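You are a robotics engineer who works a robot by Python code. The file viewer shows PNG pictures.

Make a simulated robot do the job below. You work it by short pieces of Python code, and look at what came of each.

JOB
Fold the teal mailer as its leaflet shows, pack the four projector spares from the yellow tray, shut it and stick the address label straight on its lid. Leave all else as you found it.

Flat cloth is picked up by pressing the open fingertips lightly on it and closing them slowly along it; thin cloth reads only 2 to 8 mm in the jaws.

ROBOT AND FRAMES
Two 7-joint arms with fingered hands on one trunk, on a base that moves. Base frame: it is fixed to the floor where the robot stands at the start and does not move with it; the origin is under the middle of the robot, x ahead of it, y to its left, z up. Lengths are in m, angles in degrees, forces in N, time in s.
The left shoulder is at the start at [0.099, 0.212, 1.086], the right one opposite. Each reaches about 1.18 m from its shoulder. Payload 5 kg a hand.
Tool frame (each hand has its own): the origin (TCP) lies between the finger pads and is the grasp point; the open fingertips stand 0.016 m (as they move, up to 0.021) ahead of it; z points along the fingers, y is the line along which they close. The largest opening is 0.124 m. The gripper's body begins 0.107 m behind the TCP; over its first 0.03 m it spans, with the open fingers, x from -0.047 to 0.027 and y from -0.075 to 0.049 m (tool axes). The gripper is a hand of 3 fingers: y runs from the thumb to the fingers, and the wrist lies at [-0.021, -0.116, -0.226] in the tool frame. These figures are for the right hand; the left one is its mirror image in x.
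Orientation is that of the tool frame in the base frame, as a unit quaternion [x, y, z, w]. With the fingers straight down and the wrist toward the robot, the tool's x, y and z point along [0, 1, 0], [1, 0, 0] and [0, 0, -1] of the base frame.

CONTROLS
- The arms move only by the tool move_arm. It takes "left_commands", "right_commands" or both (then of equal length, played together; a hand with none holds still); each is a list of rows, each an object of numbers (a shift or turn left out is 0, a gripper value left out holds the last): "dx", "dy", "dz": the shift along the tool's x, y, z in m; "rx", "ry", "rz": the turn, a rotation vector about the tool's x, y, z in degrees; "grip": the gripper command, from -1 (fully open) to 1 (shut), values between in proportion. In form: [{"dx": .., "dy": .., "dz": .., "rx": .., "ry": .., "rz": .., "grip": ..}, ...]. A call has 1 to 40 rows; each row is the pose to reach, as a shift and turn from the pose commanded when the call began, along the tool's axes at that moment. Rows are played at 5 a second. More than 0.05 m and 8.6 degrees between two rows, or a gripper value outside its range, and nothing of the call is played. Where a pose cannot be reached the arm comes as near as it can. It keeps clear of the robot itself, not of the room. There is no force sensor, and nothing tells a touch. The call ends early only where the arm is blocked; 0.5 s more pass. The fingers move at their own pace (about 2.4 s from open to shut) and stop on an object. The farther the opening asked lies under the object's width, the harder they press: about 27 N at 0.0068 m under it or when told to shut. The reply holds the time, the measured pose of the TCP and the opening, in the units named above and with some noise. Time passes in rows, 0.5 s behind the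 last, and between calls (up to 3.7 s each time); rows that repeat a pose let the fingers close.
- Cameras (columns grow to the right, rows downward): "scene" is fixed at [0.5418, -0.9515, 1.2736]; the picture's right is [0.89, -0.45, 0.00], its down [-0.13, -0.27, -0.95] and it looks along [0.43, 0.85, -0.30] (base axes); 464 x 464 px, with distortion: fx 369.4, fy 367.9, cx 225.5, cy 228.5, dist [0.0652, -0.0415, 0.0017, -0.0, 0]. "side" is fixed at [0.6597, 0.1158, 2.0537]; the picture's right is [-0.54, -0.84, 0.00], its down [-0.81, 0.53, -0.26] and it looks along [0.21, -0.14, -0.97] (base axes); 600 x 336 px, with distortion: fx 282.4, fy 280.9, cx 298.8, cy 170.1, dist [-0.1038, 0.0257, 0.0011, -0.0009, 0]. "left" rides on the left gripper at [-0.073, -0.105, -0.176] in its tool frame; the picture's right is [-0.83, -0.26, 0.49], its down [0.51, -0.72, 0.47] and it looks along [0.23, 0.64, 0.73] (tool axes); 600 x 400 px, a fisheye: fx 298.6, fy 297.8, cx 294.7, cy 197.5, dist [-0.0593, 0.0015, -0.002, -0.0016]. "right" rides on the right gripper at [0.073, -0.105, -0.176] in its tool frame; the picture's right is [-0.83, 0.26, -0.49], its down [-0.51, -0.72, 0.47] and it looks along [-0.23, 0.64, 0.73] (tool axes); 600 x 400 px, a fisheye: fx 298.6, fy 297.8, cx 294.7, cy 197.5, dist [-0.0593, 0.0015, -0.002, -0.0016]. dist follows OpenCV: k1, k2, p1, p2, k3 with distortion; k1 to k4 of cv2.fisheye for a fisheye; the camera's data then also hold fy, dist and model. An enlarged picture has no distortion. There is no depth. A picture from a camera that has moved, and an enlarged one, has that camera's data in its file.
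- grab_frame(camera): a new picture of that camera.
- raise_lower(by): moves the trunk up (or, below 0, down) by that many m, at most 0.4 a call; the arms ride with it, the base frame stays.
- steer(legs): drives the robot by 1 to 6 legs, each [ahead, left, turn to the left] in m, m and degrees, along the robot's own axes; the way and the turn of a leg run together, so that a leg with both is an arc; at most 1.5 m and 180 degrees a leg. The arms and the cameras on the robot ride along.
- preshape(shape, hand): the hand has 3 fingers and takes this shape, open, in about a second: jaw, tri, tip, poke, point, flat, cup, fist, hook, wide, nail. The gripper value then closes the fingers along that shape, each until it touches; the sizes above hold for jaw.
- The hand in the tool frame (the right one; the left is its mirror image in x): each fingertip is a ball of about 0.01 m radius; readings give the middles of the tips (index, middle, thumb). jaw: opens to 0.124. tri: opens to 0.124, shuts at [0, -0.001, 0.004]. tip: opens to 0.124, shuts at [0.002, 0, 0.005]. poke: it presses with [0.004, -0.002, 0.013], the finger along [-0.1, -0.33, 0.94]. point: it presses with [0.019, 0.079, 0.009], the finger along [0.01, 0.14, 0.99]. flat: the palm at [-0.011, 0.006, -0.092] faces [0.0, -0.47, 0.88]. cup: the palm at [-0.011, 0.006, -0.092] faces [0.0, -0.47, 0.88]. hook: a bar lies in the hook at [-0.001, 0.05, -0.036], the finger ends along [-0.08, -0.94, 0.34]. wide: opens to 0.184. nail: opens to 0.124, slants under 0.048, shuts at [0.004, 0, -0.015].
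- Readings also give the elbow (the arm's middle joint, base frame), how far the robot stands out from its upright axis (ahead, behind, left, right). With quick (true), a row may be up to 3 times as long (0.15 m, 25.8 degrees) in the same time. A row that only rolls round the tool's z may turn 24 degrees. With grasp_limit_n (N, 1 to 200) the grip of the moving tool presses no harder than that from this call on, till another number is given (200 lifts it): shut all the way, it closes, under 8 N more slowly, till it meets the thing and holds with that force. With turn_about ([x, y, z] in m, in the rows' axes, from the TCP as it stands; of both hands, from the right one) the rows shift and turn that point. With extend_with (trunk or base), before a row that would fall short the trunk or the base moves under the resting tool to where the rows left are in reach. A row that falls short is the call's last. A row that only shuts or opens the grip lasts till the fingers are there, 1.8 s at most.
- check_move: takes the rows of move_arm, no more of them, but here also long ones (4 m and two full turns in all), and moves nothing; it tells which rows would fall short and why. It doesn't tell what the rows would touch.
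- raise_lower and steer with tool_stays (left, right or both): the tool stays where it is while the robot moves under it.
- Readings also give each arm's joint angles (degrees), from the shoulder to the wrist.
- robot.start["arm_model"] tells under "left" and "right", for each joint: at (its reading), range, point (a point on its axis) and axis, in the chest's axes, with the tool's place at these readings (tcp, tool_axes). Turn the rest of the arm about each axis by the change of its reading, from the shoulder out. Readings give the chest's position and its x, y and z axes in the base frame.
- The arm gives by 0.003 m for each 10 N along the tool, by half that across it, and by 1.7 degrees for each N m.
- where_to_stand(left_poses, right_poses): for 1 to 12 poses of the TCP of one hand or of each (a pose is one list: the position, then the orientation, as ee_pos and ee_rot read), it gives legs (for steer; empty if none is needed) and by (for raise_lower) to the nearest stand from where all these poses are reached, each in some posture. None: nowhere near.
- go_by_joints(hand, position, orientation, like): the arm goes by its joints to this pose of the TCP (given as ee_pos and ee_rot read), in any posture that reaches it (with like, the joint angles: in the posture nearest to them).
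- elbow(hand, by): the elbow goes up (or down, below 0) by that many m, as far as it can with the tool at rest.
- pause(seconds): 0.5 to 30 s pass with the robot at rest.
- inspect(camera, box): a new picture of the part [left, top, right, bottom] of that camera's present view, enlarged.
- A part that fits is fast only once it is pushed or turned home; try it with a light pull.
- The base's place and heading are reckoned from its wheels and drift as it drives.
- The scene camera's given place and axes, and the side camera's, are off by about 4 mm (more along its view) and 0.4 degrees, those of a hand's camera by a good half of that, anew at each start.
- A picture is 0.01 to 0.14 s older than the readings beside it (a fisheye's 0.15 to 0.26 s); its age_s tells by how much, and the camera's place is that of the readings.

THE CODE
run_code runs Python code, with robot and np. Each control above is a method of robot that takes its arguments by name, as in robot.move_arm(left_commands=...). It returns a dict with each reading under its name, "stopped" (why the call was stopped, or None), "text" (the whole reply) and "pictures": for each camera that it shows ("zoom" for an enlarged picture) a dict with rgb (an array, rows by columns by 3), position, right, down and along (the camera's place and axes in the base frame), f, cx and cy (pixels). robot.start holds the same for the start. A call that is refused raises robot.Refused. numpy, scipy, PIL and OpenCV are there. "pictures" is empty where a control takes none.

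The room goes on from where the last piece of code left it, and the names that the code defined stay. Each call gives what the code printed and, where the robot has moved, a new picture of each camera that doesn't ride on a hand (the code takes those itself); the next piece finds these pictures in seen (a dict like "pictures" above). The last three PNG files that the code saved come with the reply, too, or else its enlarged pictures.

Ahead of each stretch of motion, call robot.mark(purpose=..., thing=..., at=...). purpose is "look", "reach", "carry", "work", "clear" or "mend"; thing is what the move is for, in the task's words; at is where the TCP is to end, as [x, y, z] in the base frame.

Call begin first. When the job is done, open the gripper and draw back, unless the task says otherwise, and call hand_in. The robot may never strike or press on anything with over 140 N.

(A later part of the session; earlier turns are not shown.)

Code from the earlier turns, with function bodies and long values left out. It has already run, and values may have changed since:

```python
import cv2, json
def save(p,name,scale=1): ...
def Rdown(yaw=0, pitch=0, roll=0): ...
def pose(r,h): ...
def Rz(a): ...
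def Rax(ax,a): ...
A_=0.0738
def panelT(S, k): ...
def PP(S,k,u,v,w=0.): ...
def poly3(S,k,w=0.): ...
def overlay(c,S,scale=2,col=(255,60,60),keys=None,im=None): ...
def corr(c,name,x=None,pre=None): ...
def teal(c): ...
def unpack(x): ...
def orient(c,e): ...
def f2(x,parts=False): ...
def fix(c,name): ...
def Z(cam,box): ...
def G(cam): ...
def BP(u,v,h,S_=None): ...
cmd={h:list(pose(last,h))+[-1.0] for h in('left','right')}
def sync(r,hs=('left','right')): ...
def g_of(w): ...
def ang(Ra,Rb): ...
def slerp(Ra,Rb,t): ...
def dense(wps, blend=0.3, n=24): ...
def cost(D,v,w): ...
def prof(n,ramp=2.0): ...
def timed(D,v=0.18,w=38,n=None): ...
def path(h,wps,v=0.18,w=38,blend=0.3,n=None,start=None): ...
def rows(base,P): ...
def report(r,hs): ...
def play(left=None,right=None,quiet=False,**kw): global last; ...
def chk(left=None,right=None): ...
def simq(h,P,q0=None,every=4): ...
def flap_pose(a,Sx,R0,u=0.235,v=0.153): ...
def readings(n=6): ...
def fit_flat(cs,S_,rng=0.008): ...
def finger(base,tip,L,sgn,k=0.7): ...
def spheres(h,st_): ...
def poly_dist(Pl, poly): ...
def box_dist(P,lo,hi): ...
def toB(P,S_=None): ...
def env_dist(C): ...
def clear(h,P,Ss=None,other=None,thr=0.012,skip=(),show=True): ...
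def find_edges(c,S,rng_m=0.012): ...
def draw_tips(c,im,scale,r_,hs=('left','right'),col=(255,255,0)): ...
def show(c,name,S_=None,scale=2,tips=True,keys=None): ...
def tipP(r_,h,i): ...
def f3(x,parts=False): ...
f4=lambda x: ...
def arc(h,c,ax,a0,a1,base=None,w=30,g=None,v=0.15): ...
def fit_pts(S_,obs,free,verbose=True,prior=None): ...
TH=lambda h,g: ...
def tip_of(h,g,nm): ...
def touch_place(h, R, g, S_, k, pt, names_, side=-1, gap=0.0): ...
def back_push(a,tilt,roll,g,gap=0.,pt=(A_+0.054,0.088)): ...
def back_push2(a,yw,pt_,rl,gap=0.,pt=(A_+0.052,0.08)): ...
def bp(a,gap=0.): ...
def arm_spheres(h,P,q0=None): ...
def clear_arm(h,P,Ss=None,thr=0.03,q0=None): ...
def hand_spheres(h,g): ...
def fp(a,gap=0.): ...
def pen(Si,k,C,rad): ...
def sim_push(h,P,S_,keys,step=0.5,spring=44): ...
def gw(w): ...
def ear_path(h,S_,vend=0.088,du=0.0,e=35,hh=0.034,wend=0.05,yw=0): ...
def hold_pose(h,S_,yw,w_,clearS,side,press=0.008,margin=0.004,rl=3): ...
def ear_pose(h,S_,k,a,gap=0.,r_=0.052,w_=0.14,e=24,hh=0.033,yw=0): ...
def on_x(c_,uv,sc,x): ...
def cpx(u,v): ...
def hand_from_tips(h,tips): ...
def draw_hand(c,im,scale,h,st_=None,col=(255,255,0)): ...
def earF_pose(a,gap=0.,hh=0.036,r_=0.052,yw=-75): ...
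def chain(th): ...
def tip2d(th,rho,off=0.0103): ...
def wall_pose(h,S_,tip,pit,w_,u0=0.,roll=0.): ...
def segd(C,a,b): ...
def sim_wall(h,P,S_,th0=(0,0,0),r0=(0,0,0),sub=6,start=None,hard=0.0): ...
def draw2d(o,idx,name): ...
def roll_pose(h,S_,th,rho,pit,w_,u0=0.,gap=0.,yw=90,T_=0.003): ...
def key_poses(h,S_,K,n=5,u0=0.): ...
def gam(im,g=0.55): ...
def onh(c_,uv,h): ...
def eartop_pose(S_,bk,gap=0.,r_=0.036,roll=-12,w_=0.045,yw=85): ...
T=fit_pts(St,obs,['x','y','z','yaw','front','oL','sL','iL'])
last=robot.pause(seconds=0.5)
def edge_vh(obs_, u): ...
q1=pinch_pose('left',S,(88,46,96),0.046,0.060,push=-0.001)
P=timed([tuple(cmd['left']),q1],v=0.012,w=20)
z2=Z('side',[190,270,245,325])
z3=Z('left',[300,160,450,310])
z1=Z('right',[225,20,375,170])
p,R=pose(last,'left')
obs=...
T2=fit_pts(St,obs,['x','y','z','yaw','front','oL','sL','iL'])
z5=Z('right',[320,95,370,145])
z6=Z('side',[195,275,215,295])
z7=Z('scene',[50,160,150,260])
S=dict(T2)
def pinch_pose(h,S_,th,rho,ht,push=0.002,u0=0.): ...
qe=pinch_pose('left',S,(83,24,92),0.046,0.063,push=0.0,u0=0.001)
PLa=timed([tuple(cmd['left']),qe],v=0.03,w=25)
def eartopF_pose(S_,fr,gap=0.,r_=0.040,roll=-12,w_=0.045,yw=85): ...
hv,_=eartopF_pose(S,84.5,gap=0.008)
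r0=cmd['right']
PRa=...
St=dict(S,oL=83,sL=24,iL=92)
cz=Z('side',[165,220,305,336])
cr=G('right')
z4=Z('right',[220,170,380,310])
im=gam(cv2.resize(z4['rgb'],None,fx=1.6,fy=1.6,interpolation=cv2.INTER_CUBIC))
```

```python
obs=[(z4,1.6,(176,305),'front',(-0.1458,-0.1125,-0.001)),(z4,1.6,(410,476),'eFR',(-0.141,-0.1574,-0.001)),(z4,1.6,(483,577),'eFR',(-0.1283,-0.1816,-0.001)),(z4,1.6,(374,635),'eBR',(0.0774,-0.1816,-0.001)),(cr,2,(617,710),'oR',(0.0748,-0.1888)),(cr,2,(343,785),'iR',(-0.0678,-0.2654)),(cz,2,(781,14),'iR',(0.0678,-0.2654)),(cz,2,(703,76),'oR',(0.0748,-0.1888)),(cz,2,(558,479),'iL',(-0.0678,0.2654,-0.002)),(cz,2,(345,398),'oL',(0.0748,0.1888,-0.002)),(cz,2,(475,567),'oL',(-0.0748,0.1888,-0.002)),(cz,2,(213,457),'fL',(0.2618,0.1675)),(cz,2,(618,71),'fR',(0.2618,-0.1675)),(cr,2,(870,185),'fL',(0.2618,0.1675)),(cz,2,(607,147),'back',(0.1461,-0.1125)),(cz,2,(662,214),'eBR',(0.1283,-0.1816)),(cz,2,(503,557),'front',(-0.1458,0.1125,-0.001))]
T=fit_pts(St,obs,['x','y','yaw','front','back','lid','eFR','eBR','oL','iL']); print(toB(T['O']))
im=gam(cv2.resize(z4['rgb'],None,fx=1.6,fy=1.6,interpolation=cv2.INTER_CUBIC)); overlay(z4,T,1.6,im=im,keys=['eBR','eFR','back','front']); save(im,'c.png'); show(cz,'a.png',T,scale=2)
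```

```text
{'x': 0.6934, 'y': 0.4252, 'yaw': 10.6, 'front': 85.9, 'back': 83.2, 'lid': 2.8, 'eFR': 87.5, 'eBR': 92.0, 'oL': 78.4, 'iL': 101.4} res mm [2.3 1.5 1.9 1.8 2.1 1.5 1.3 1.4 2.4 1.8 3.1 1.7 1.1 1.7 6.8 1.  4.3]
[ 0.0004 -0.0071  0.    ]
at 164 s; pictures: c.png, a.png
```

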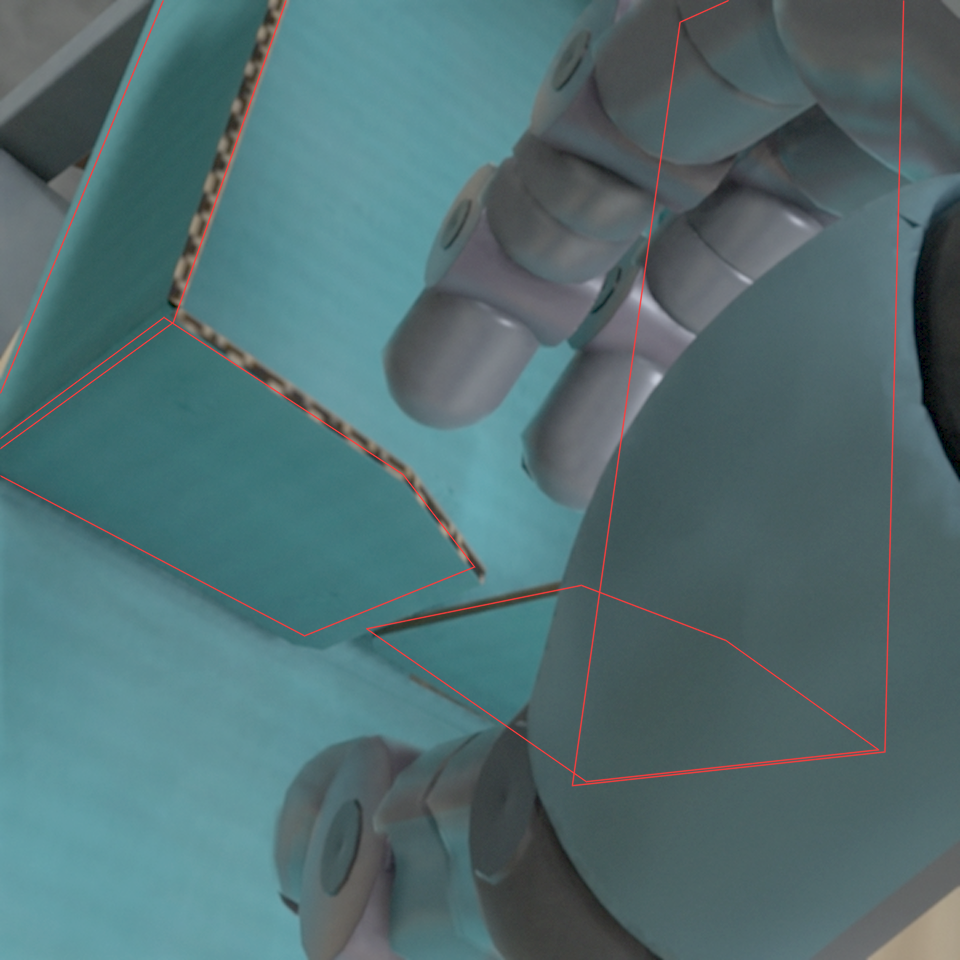

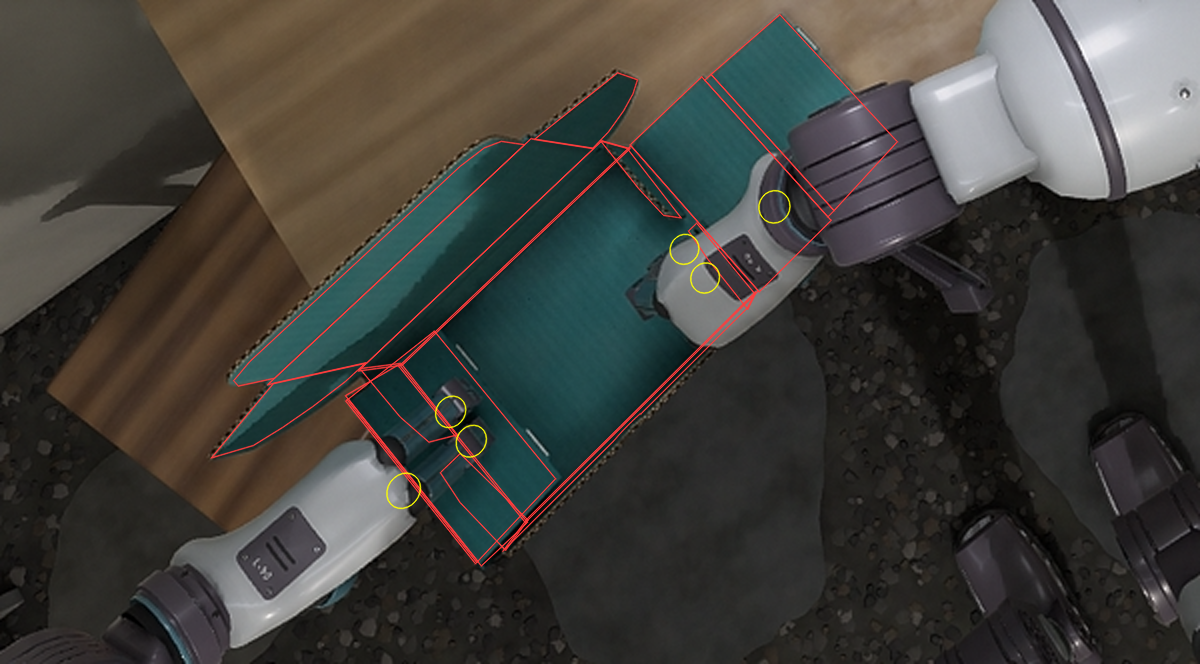

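```python
S=dict(T)
def earpinch_pose(S_,bk,w_,dh=0.,roll=-12):
    Si=dict(S_,back=bk,eBR=90.); Rb=Rz(S_['yaw'])@Rax([0,-1,0],bk-90)@Rz(-S_['yaw']); R=Rb@Rdown(S_['yaw']+90,0,roll)
    C,rad,nm=hand_spheres('right',gw(0.0)); c=C[nm.index('midT')].copy(); c[1]=0
    return (PP(Si,'eBR',A_+0.053+dh,-(0.1125+0.028),-0.001)-R@c,R,gw(w_)),Si
W=[eartopF_pose(S,S['front'],gap=0.002)[0],eartopF_pose(S,91.5,gap=-0.0015)[0]]
P1=path('right',W,v=0.03,blend=0.2)
up,_=earpinch_pose(S,S['back'],0.045,dh=0.04); dn,_=earpinch_pose(S,S['back'],0.035)
P2=path('right',[(P1[-1][0]+[0,0,0.022],None,None),up,(dn[0]+[0,0,0.012],dn[1],gw(0.04)),dn],v=0.09,blend=0.35,start=P1[-1])
sh=(dn[0],dn[1],1.0)
PRa=P1+P2+[sh]
clear('right',P2[2:]+[earpinch_pose(S,90.5,0.002)[0]],[S]*(len(P2)-2)+[dict(S,back=90.5,eBR=90)],other=[cmd['left']],thr=0.01)
ql=pinch_pose('left',S,(78.4,20,82),0.047,0.058,push=0.0,u0=0.001)
PLa=timed([tuple(cmd['left']),ql],v=0.03,w=25); print(len(PLa),len(PRa),toB(cmd['left'][0]),toB(ql[0]),(1-ql[2])/2*0.184)
chk(PLa,PRa)
```

```text
right 8 rows: eBR/idx2 9@7, eBR/idx3 6@7, eBR/idxT 0@7, eBR/mid3 8@7, eBR/midT 0@7, eBR/th3 9@7, eBR/thT 0@7
6 15 [-0.0018  0.1115  0.0713] [-0.0028  0.1113  0.0747] 0.045022002315828855
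every row is in reach
left fingertips at the last pose, as now bent (base frame): [[0.668, 0.505, 0.94], [0.692, 0.51, 0.94], [0.667, 0.558, 0.908]]
right fingertips at the last pose, as now bent (base frame): [[0.735, 0.352, 0.905], [0.76, 0.356, 0.907], [0.756, 0.288, 0.907]]
at 164 s; pictures: scene, side
```

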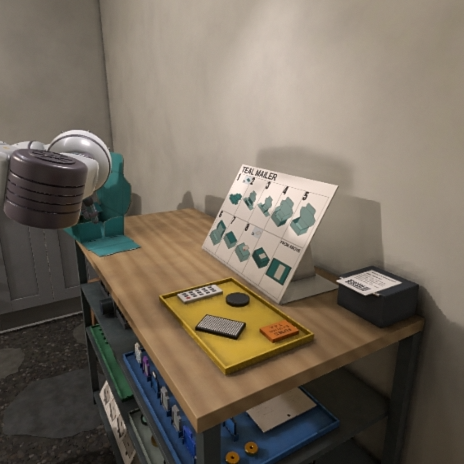

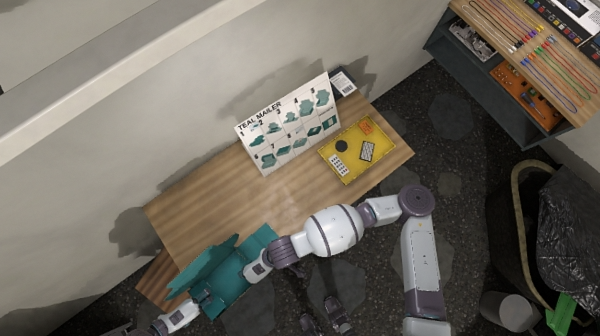

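```python
play(None,PRa,grasp_limit_n=25)
sq=[earpinch_pose(S,b_,0.)[0] for b_ in (85.5,88,90.3)]; sq=[(a_[0],a_[1],1.0) for a_ in sq]
play(None,sq)
St=dict(S,back=90.3,front=89,eBR=90)
cz=Z('side',[165,220,305,336]); show(cz,'a.png',St,scale=2)
cr=G('right'); show(cr,'b.png',St,scale=2)
cl=G('left'); show(cl,'c.png',St,scale=2)
```

```text
t 169.1 rows 15
right pos [0.7502 0.3204 0.9111] err mm [ 0.8 -0.8  0.3] deg [-0.2 -0.1  0.1] w 0.0 q [91.3, 32.7, -80.4, 105.8, 87.5, -58.5, -35.6] 
   tips [[0.0084, 0.0073, 0.0054], [-0.0159, 0.0104, 0.0057], [0.0004, -0.0098, 0.0028]]
t 170.1 rows 3
right pos [0.7437 0.3194 0.9073] err mm [ 1.2 -0.5  1.7] deg [ 0.2 -0.1 -0.1] w 0.0 q [90.8, 35.2, -81.9, 111.3, 79.0, -53.6, -32.7] 
   tips [[0.0132, 0.0061, 0.0047], [-0.0155, 0.0098, 0.0036], [0.0021, -0.01, 0.0028]]
at 170 s; pictures: scene, side, a.png, b.png, c.png
```

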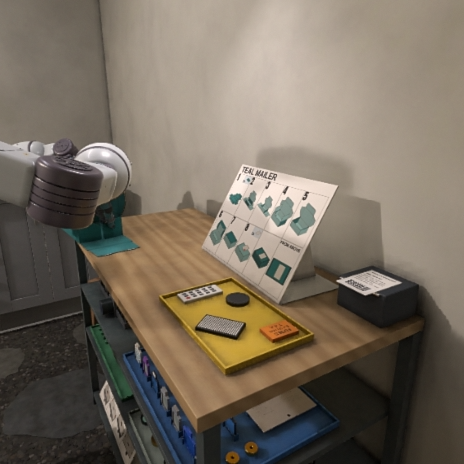

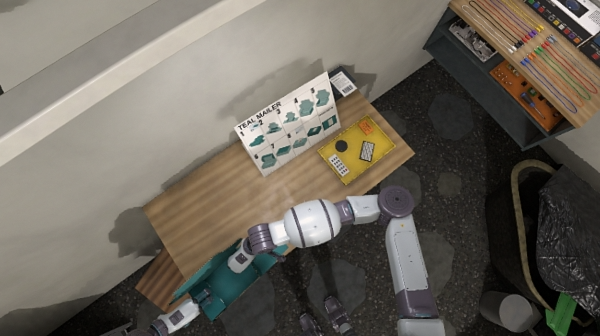

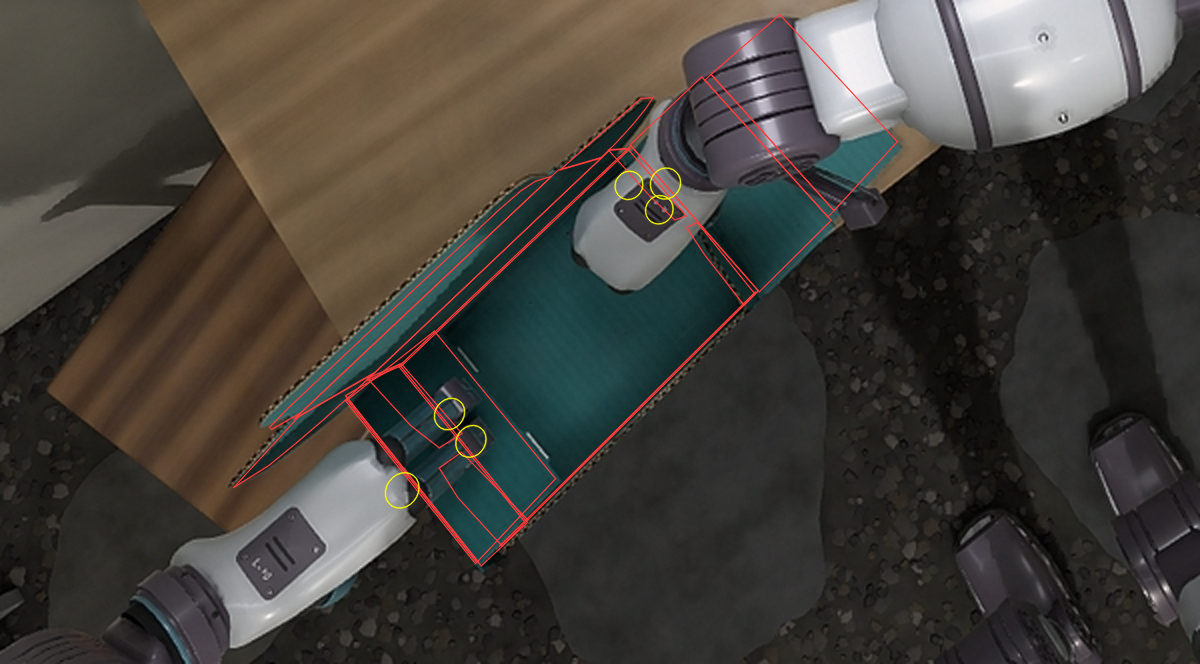

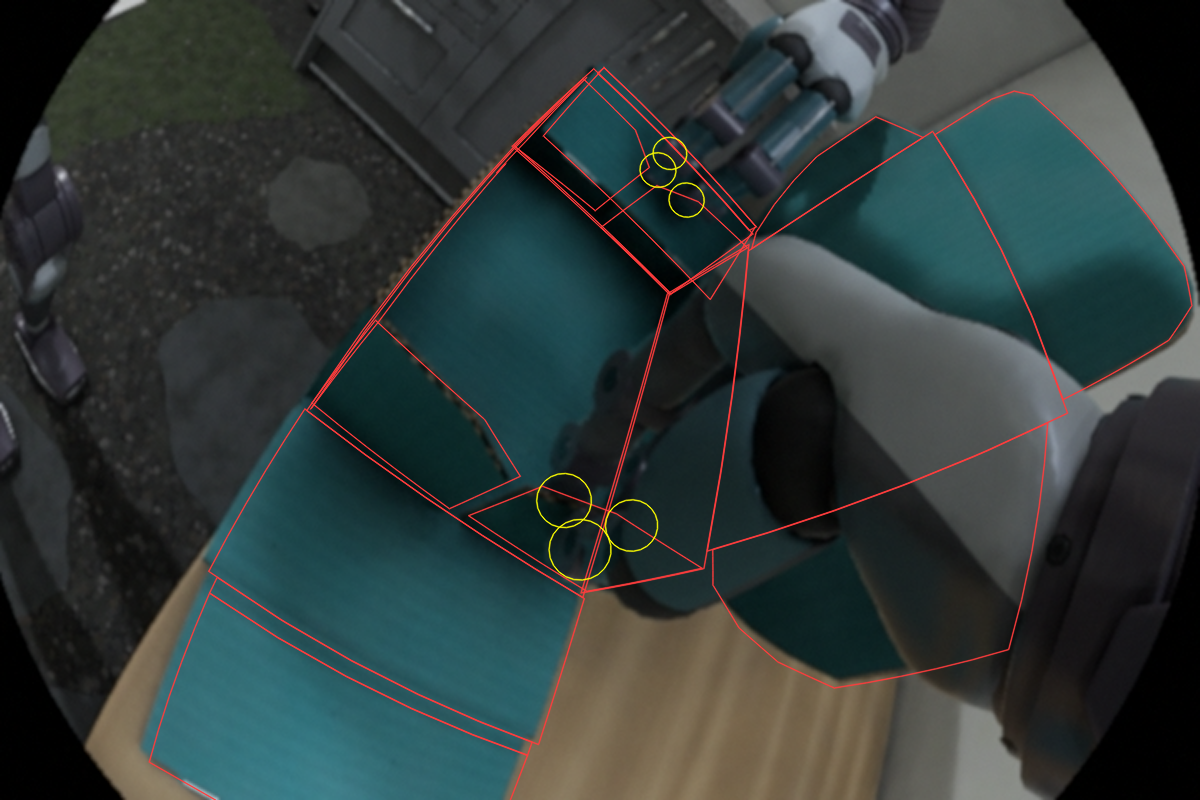

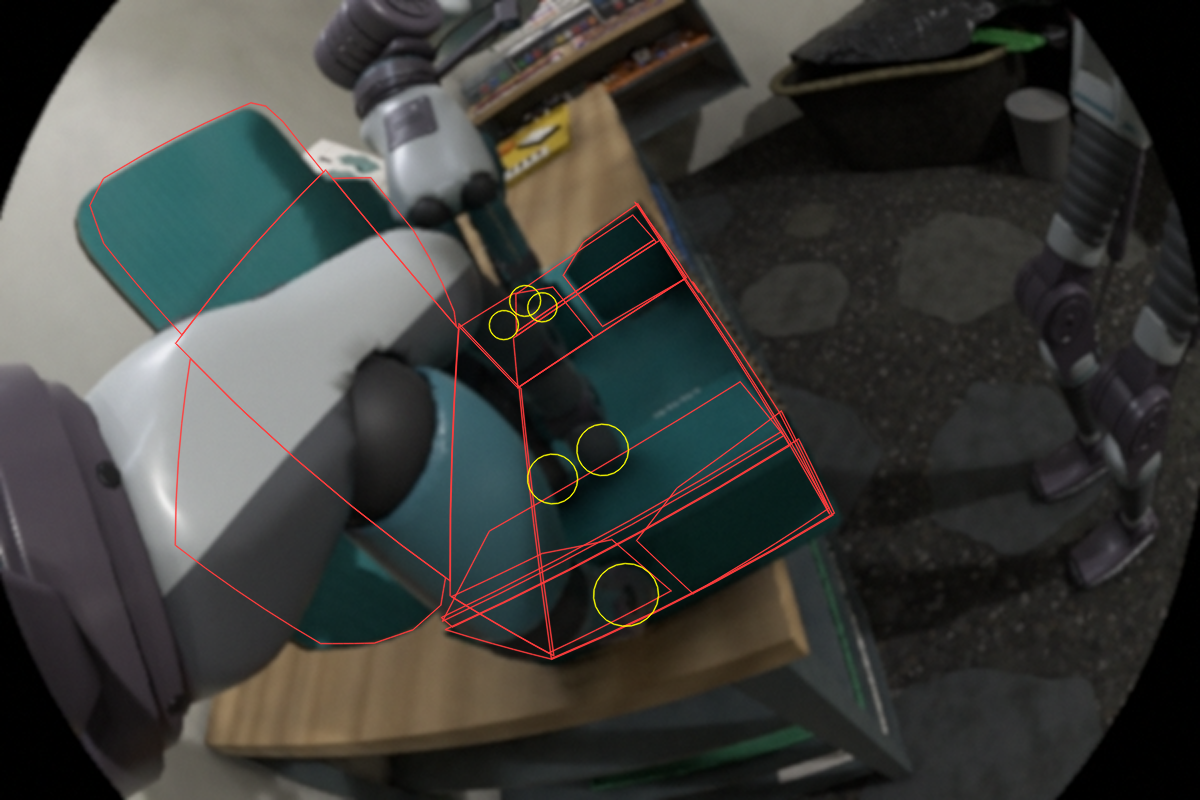

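```python
S=dict(St); S['O']=BP(-0.002,0.001,0)
Q=[pinch_pose('left',S,(80,20,84),0.046,0.062,push=0.0,u0=0.002),pinch_pose('left',S,(85,18,82),0.046,0.061,push=0.001,u0=0.002),pinch_pose('left',S,(90,18,80),0.046,0.060,push=0.003,u0=0.002)]
P=timed([tuple(cmd['left'])]+Q,v=0.025,w=25); print(len(P),[toB(q_[0]).round(4).tolist() for q_ in Q])
robot.mark(purpose='work',thing='teal mailer: left side wall',at=[float(x) for x in P[-1][0]])
play(P)
St=dict(S,oL=90,sL=18,iL=80)
z2=Z('side',[190,270,245,325]); z3=Z('left',[300,160,450,310]); z1=Z('right',[240,20,390,170])
show(z2,'a.png',St,scale=1.6,keys=['oL','sL','iL','front','back','base'],tips=False)
for z_,n_ in ((z3,'b.png'),(z1,'c.png')):
    im=gam(cv2.resize(z_['rgb'],None,fx=1.6,fy=1.6,interpolation=cv2.INTER_CUBIC)); overlay(z_,St,1.6,im=im,keys=['oL','sL','iL','front','back']); save(im,n_)
p,R=pose(last,'left'); print([toB(p+R@np.array(t)).round(4) for t in last['left_fingertips']]); report(last,['right'])
```

```text
7 [[-0.0018, 0.1092, 0.0761], [-0.0018, 0.1025, 0.0765], [-0.0017, 0.0954, 0.0753]]
t 172.0 rows 7
left pos [0.674  0.5214 0.9282] err mm [1.9 2.1 0.1] deg [ 0.1 -0.3  0.1] w 0.0419 q [23.9, 56.7, -2.5, 114.5, 109.9, -69.0, -61.9] 
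   tips [[-0.0085, 0.0309, 0.0053], [0.0157, 0.0309, 0.0051], [-0.0003, -0.034, 0.0045]]
[array([-0.008 ,  0.0666,  0.0827]), array([0.0162, 0.0667, 0.083 ]), array([0.0003, 0.1266, 0.0579])]
right pos [0.7438 0.3192 0.9062] err mm [ 1.3 -0.7  0.6] deg [ 0.1  0.1 -0.4] w 0.0 q [90.8, 35.3, -81.9, 111.2, 79.1, -53.7, -32.6] 
   tips [[0.0108, 0.0071, 0.0041], [-0.0158, 0.0071, 0.0036], [0.0012, -0.01, 0.0041]]
at 172 s; pictures: scene, side, a.png, b.png, c.png
```

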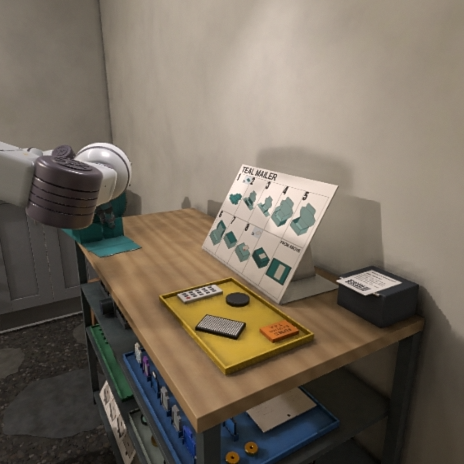

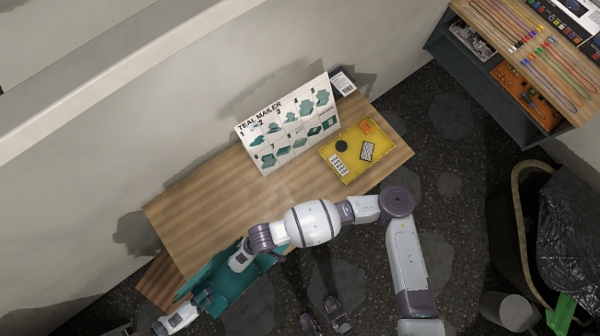

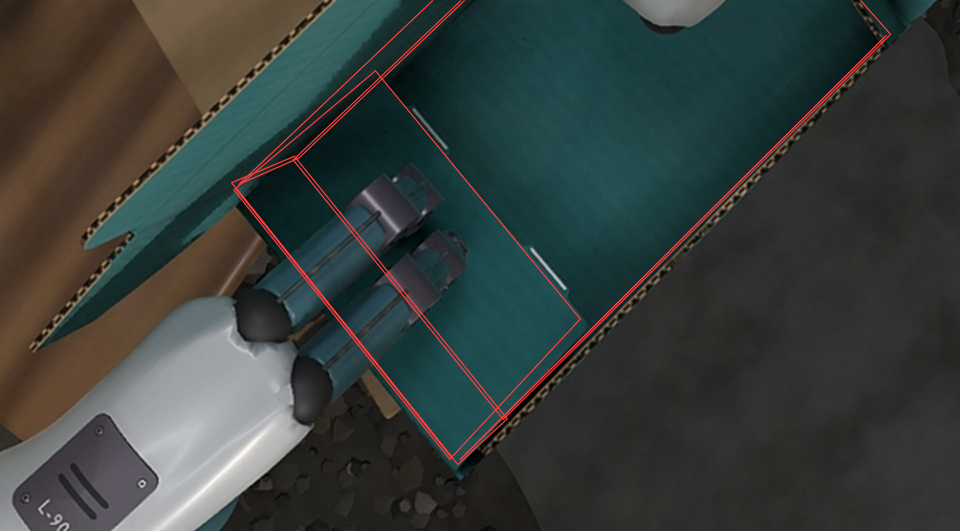

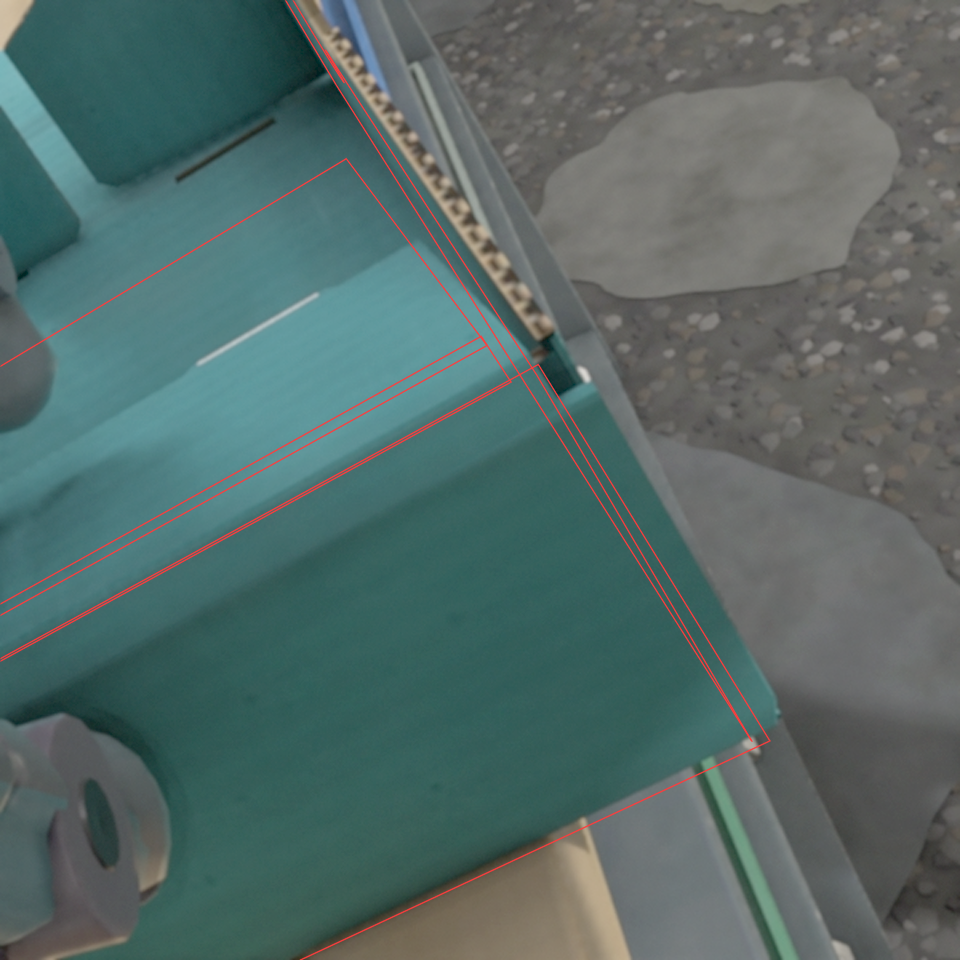

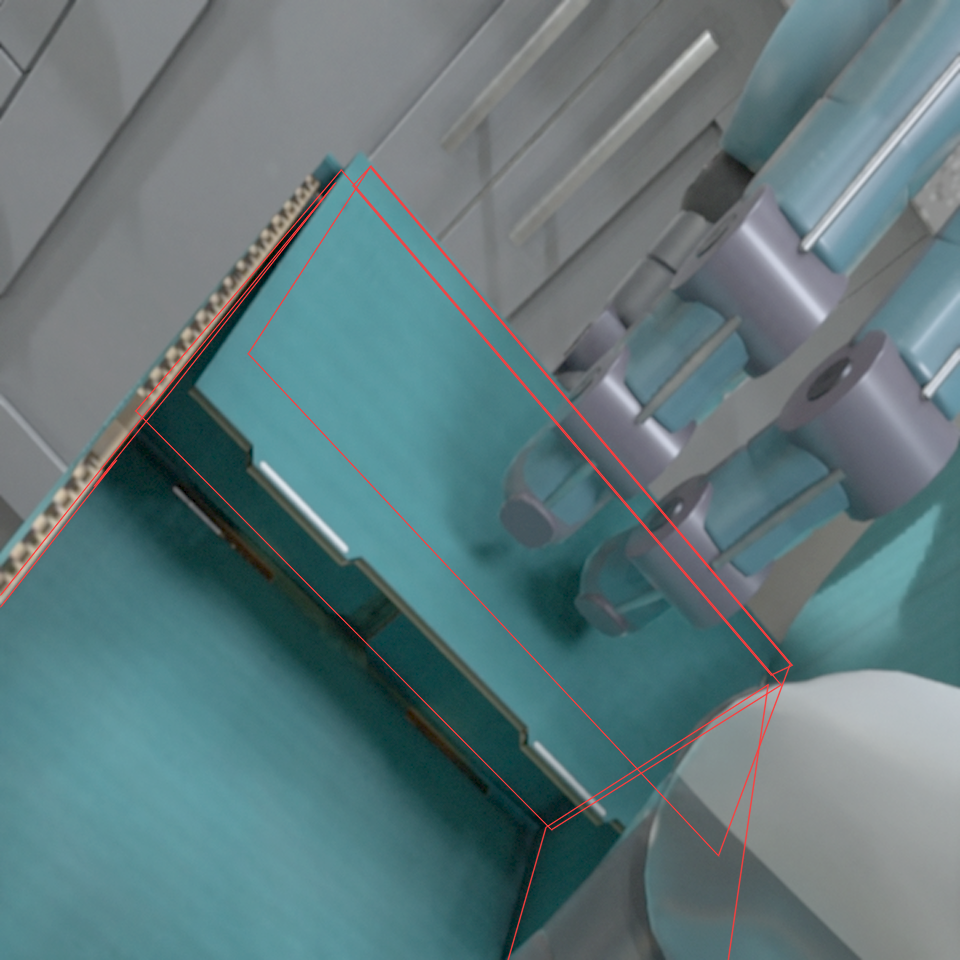

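```python
obs=[(z3,1.6,(545,333),'front',(-0.1458,0.1125,-0.001)),(z1,1.6,(313,181),'front',(-0.1458,0.1125,-0.001)),(z2,1.6,(884,46),'front',(-0.1458,-0.1125,-0.001)),(z3,1.6,(589,385),'oL',(-0.0748,0.1888,-0.001)),(z1,1.6,(326,156),'oL',(-0.0748,0.1888,-0.001)),(z2,1.6,(459,478),'oL',(-0.0748,0.1888,-0.002)),(z3,1.6,(779,715),'oL',(-0.0748,0.1146,-0.002)),(z3,1.6,(416,238),'iL',(-0.0678,0.2654,-0.002)),(z1,1.6,(194,386),'iL',(-0.0678,0.2654,-0.002)),(z2,1.6,(586,324),'iL',(-0.0678,0.2654,-0.002)),(z3,1.6,(535,360),'sL',(-0.0711,0.1953,-0.002)),(z1,1.6,(361,152),'sL',(-0.0711,0.1953,-0.002)),(z1,1.6,(174,487),'base',(-0.054,0.1088)),(z1,1.6,(487,792),'base',(0.054,0.1088)),(z3,1.6,(274,121),'base',(-0.054,-0.1088))]
T=fit_pts(St,obs,['x','y','z','yaw','front','oL','sL','iL']); print(toB(T['O']))
p,R=pose(last,'left'); print([toB(p+R@np.array(t),T).round(4) for t in last['left_fingertips']])
im=gam(cv2.resize(z1['rgb'],None,fx=1.6,fy=1.6,interpolation=cv2.INTER_CUBIC),0.45); overlay(z1,dict(T,eFL=90,eBL=90),1.6,im=im,keys=['eFL','eBL']); save(im,'a.png')
```

```text
{'x': 0.6902, 'y': 0.4199, 'z': 0.8513, 'yaw': 11.2, 'front': 89.4, 'oL': 82.8, 'sL': 34.9, 'iL': 82.9} res mm [0.9 1.3 1.8 0.8 0.3 1.8 0.7 0.3 0.4 1.2 1.8 0.9 0.5 1.  0.8]
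[-0.0022 -0.0057 -0.0015]
[array([-0.0051,  0.0724,  0.0841]), array([0.0191, 0.0722, 0.0844]), array([0.0038, 0.1322, 0.0593])]
at 172 s; pictures: a.png
```

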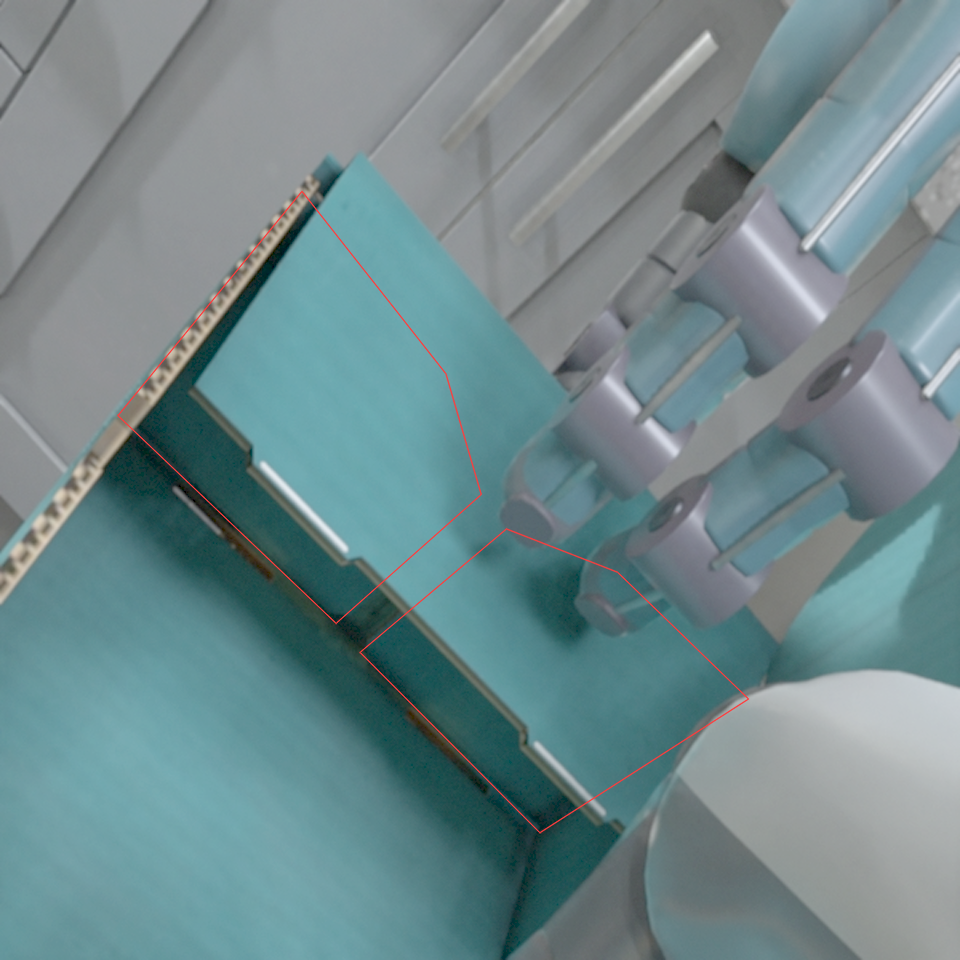

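```python
S=dict(T); S['O']=np.array([T['O'][0],T['O'][1],0.8528])
r0=cmd['right']; dnr=(r0[0]+[0,0,-0.007],r0[1],1.0)
PRa=[(r0[0]+[0,0,-0.004],r0[1],1.0),dnr]
q1=pinch_pose('left',S,(90,35,80),0.046,0.061,push=0.004,u0=0.003)
P=[tuple(cmd['left'])]*2+timed([tuple(cmd['left']),q1],v=0.025,w=25); print(len(P),toB(cmd['left'][0]),toB(q1[0]),(1-q1[2])/2*0.184)
play(P,PRa)
St=dict(S,oL=90,sL=35,iL=83)
z2=Z('side',[190,270,245,325]); z3=Z('left',[300,160,450,310]); z1=Z('right',[240,20,390,170])
show(z2,'a.png',St,scale=1.6,keys=['oL','sL','iL','front','back','base'],tips=False)
for z_,n_ in ((z3,'b.png'),(z1,'c.png')):
    im=gam(cv2.resize(z_['rgb'],None,fx=1.6,fy=1.6,interpolation=cv2.INTER_CUBIC)); overlay(z_,St,1.6,im=im,keys=['oL','sL','iL','front','back']); save(im,n_)
p,R=pose(last,'left'); print([toB(p+R@np.array(t)).round(4) for t in last['left_fingertips']])
```

```text
7 [0.0015 0.1011 0.0753] [-0.0008  0.0934  0.0686] 0.03725240805931984
t 173.9 rows 7
left pos [0.6718 0.5124 0.9218] err mm [0.4 1.1 0.4] deg [-0.2 -0.1 -0.1] w 0.0366 q [32.8, 60.1, -12.5, 119.0, 96.8, -71.1, -49.0] 
   tips [[-0.0078, 0.0233, 0.0042], [0.0161, 0.0257, 0.0035], [-0.0014, -0.0309, 0.0045]]
right pos [0.7424 0.3203 0.9057] err mm [-0.1  0.4  7.1] deg [ 0.3 -0.1 -0.5] w 0.0 q [90.6, 35.2, -81.8, 111.1, 78.9, -53.5, -32.6] 
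   tips [[0.0057, 0.0084, 0.0052], [-0.0145, 0.0069, 0.0029], [-0.0011, -0.0093, 0.003]]
[array([-0.008 ,  0.0707,  0.0684]), array([0.0159, 0.0684, 0.0695]), array([-0.0015,  0.1242,  0.0598])]
at 174 s; pictures: scene, side, a.png, b.png, c.png
```

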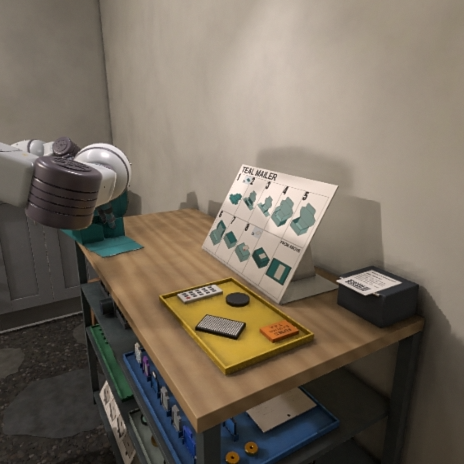

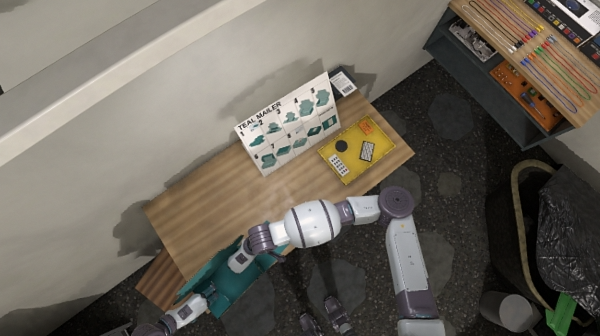

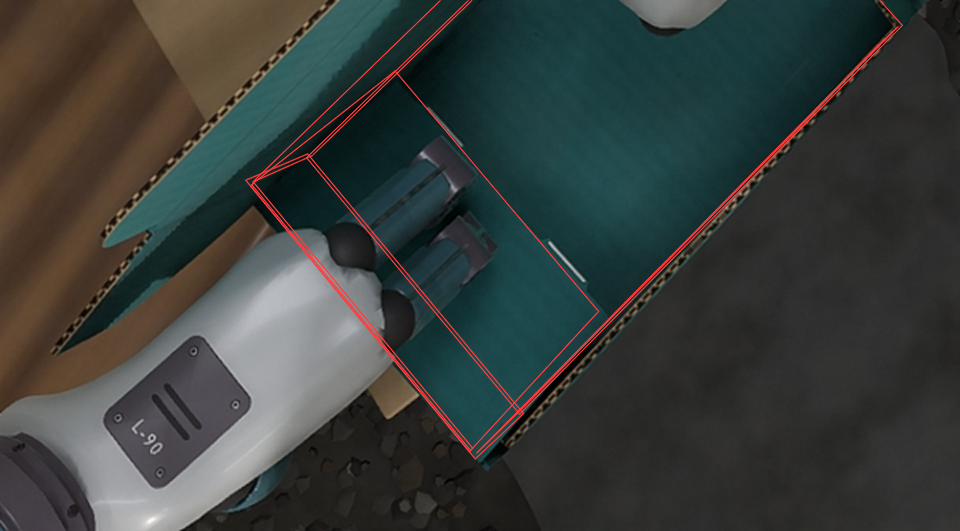

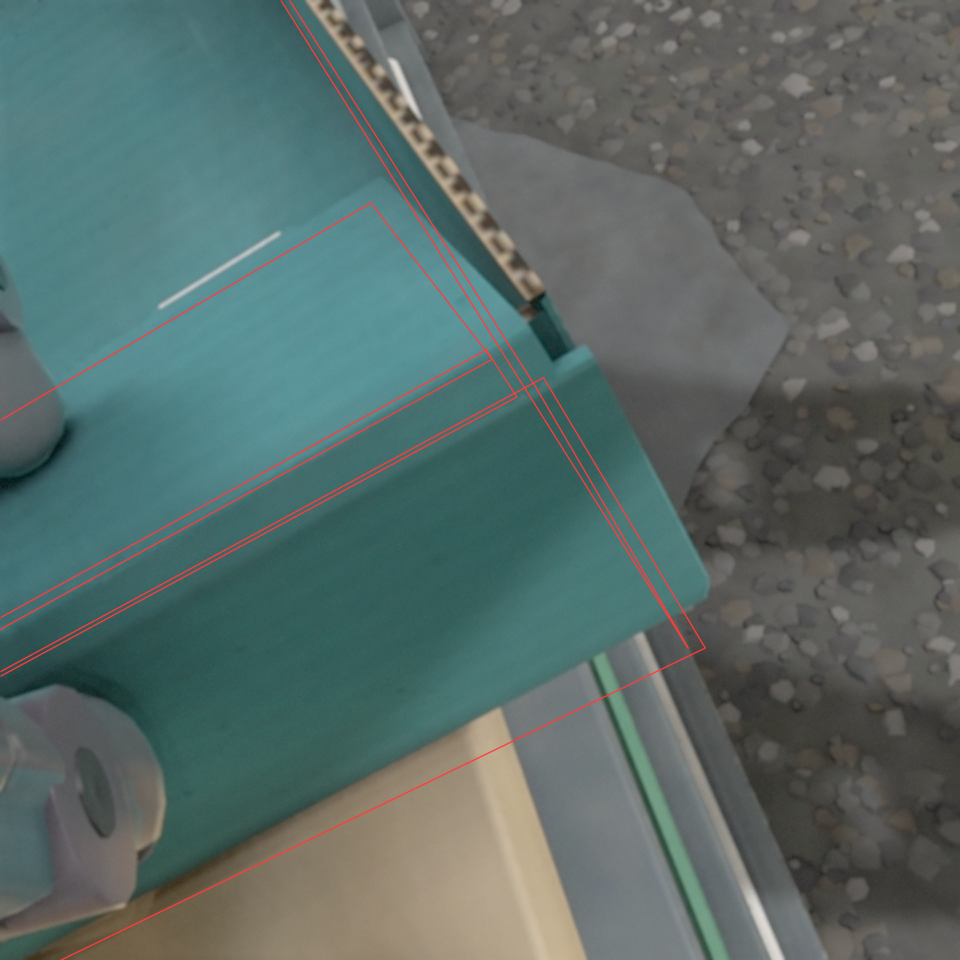

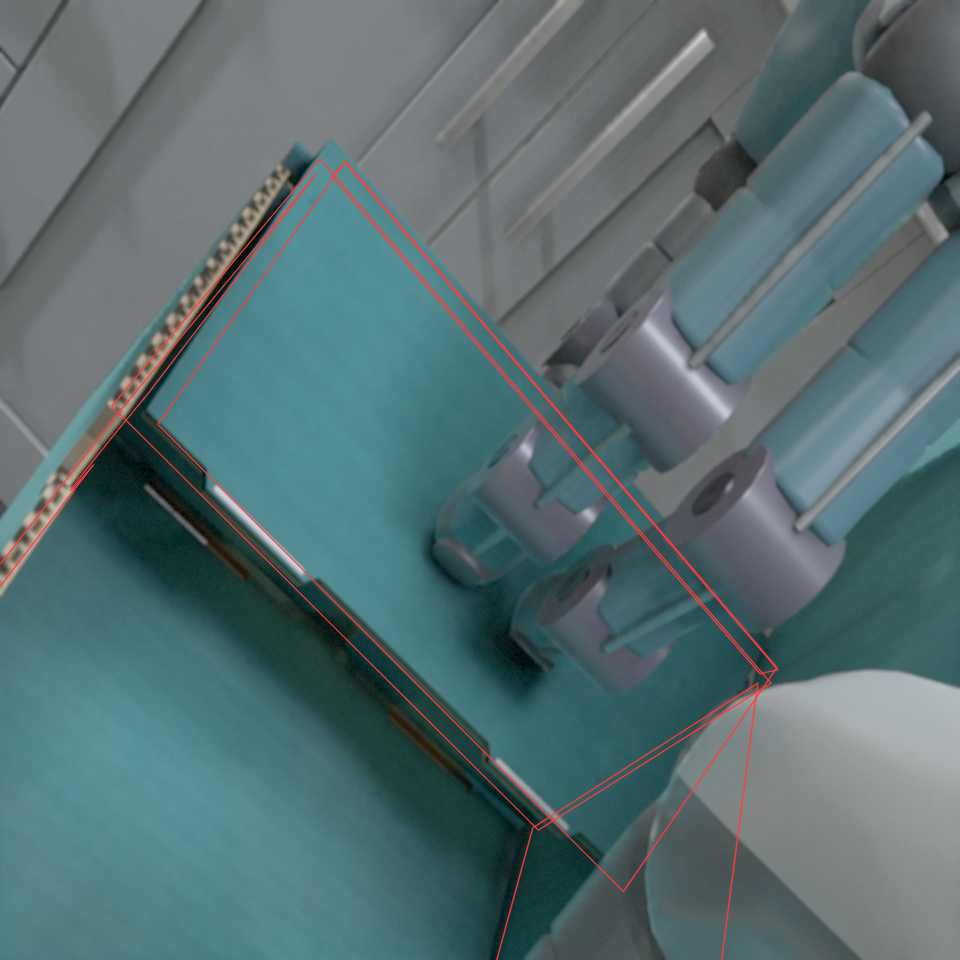

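```python
obs=[(z3,1.6,(535,297),'front',(-0.1458,0.1125,-0.001)),(z1,1.6,(285,170),'front',(-0.1458,0.1125,-0.001)),(z2,1.6,(898,32),'front',(-0.1458,-0.1125,-0.001)),(z3,1.6,(585,349),'oL',(-0.0748,0.1888,-0.001)),(z1,1.6,(299,144),'oL',(-0.0748,0.1888,-0.001)),(z2,1.6,(486,469),'oL',(-0.0748,0.1888,-0.002)),(z3,1.6,(708,592),'oL',(-0.0748,0.1146,-0.002)),(z3,1.6,(381,176),'iL',(-0.0678,0.2654,-0.002)),(z1,1.6,(146,408),'iL',(-0.0678,0.2654,-0.002)),(z2,1.6,(607,316),'iL',(-0.0678,0.2654,-0.002)),(z3,1.6,(528,326),'sL',(-0.0711,0.1953,-0.002)),(z1,1.6,(333,140),'sL',(-0.0711,0.1953,-0.002)),(z1,1.6,(146,486),'base',(-0.054,0.1088)),(z1,1.6,(471,790),'base',(0.054,0.1088))]
T=fit_pts(St,obs,['x','y','z','yaw','front','oL','sL','iL']); print(toB(T['O']))
p,R=pose(last,'left'); print([toB(p+R@np.array(t),T).round(4) for t in last['left_fingertips']])
z6=Z('side',[197,278,217,298]); save(gam(cv2.resize(z6['rgb'],None,fx=2,fy=2,interpolation=cv2.INTER_CUBIC),0.45),'a.png')
z7=Z('left',[190,260,310,350]); im=gam(cv2.resize(z7['rgb'],None,fx=1.6,fy=1.6,interpolation=cv2.INTER_CUBIC),0.45); overlay(z7,T,1.6,im=im,keys=['oL','back','fL']); save(im,'b.png')
cr=G('right'); show(cr,'c.png',T,scale=2)
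```

```text
{'x': 0.6889, 'y': 0.4109, 'z': 0.8527, 'yaw': 12.0, 'front': 89.8, 'oL': 84.2, 'sL': 31.7, 'iL': 92.1} res mm [1.3 0.5 0.5 0.8 0.6 1.8 0.4 0.4 0.7 0.4 0.5 1.1 0.5 1.3]
[-0.003  -0.0085 -0.0001]
[array([-0.0038,  0.0793,  0.0685]), array([0.0201, 0.0766, 0.0696]), array([0.0035, 0.1327, 0.0599])]
at 175 s; pictures: a.png, b.png, c.png
```

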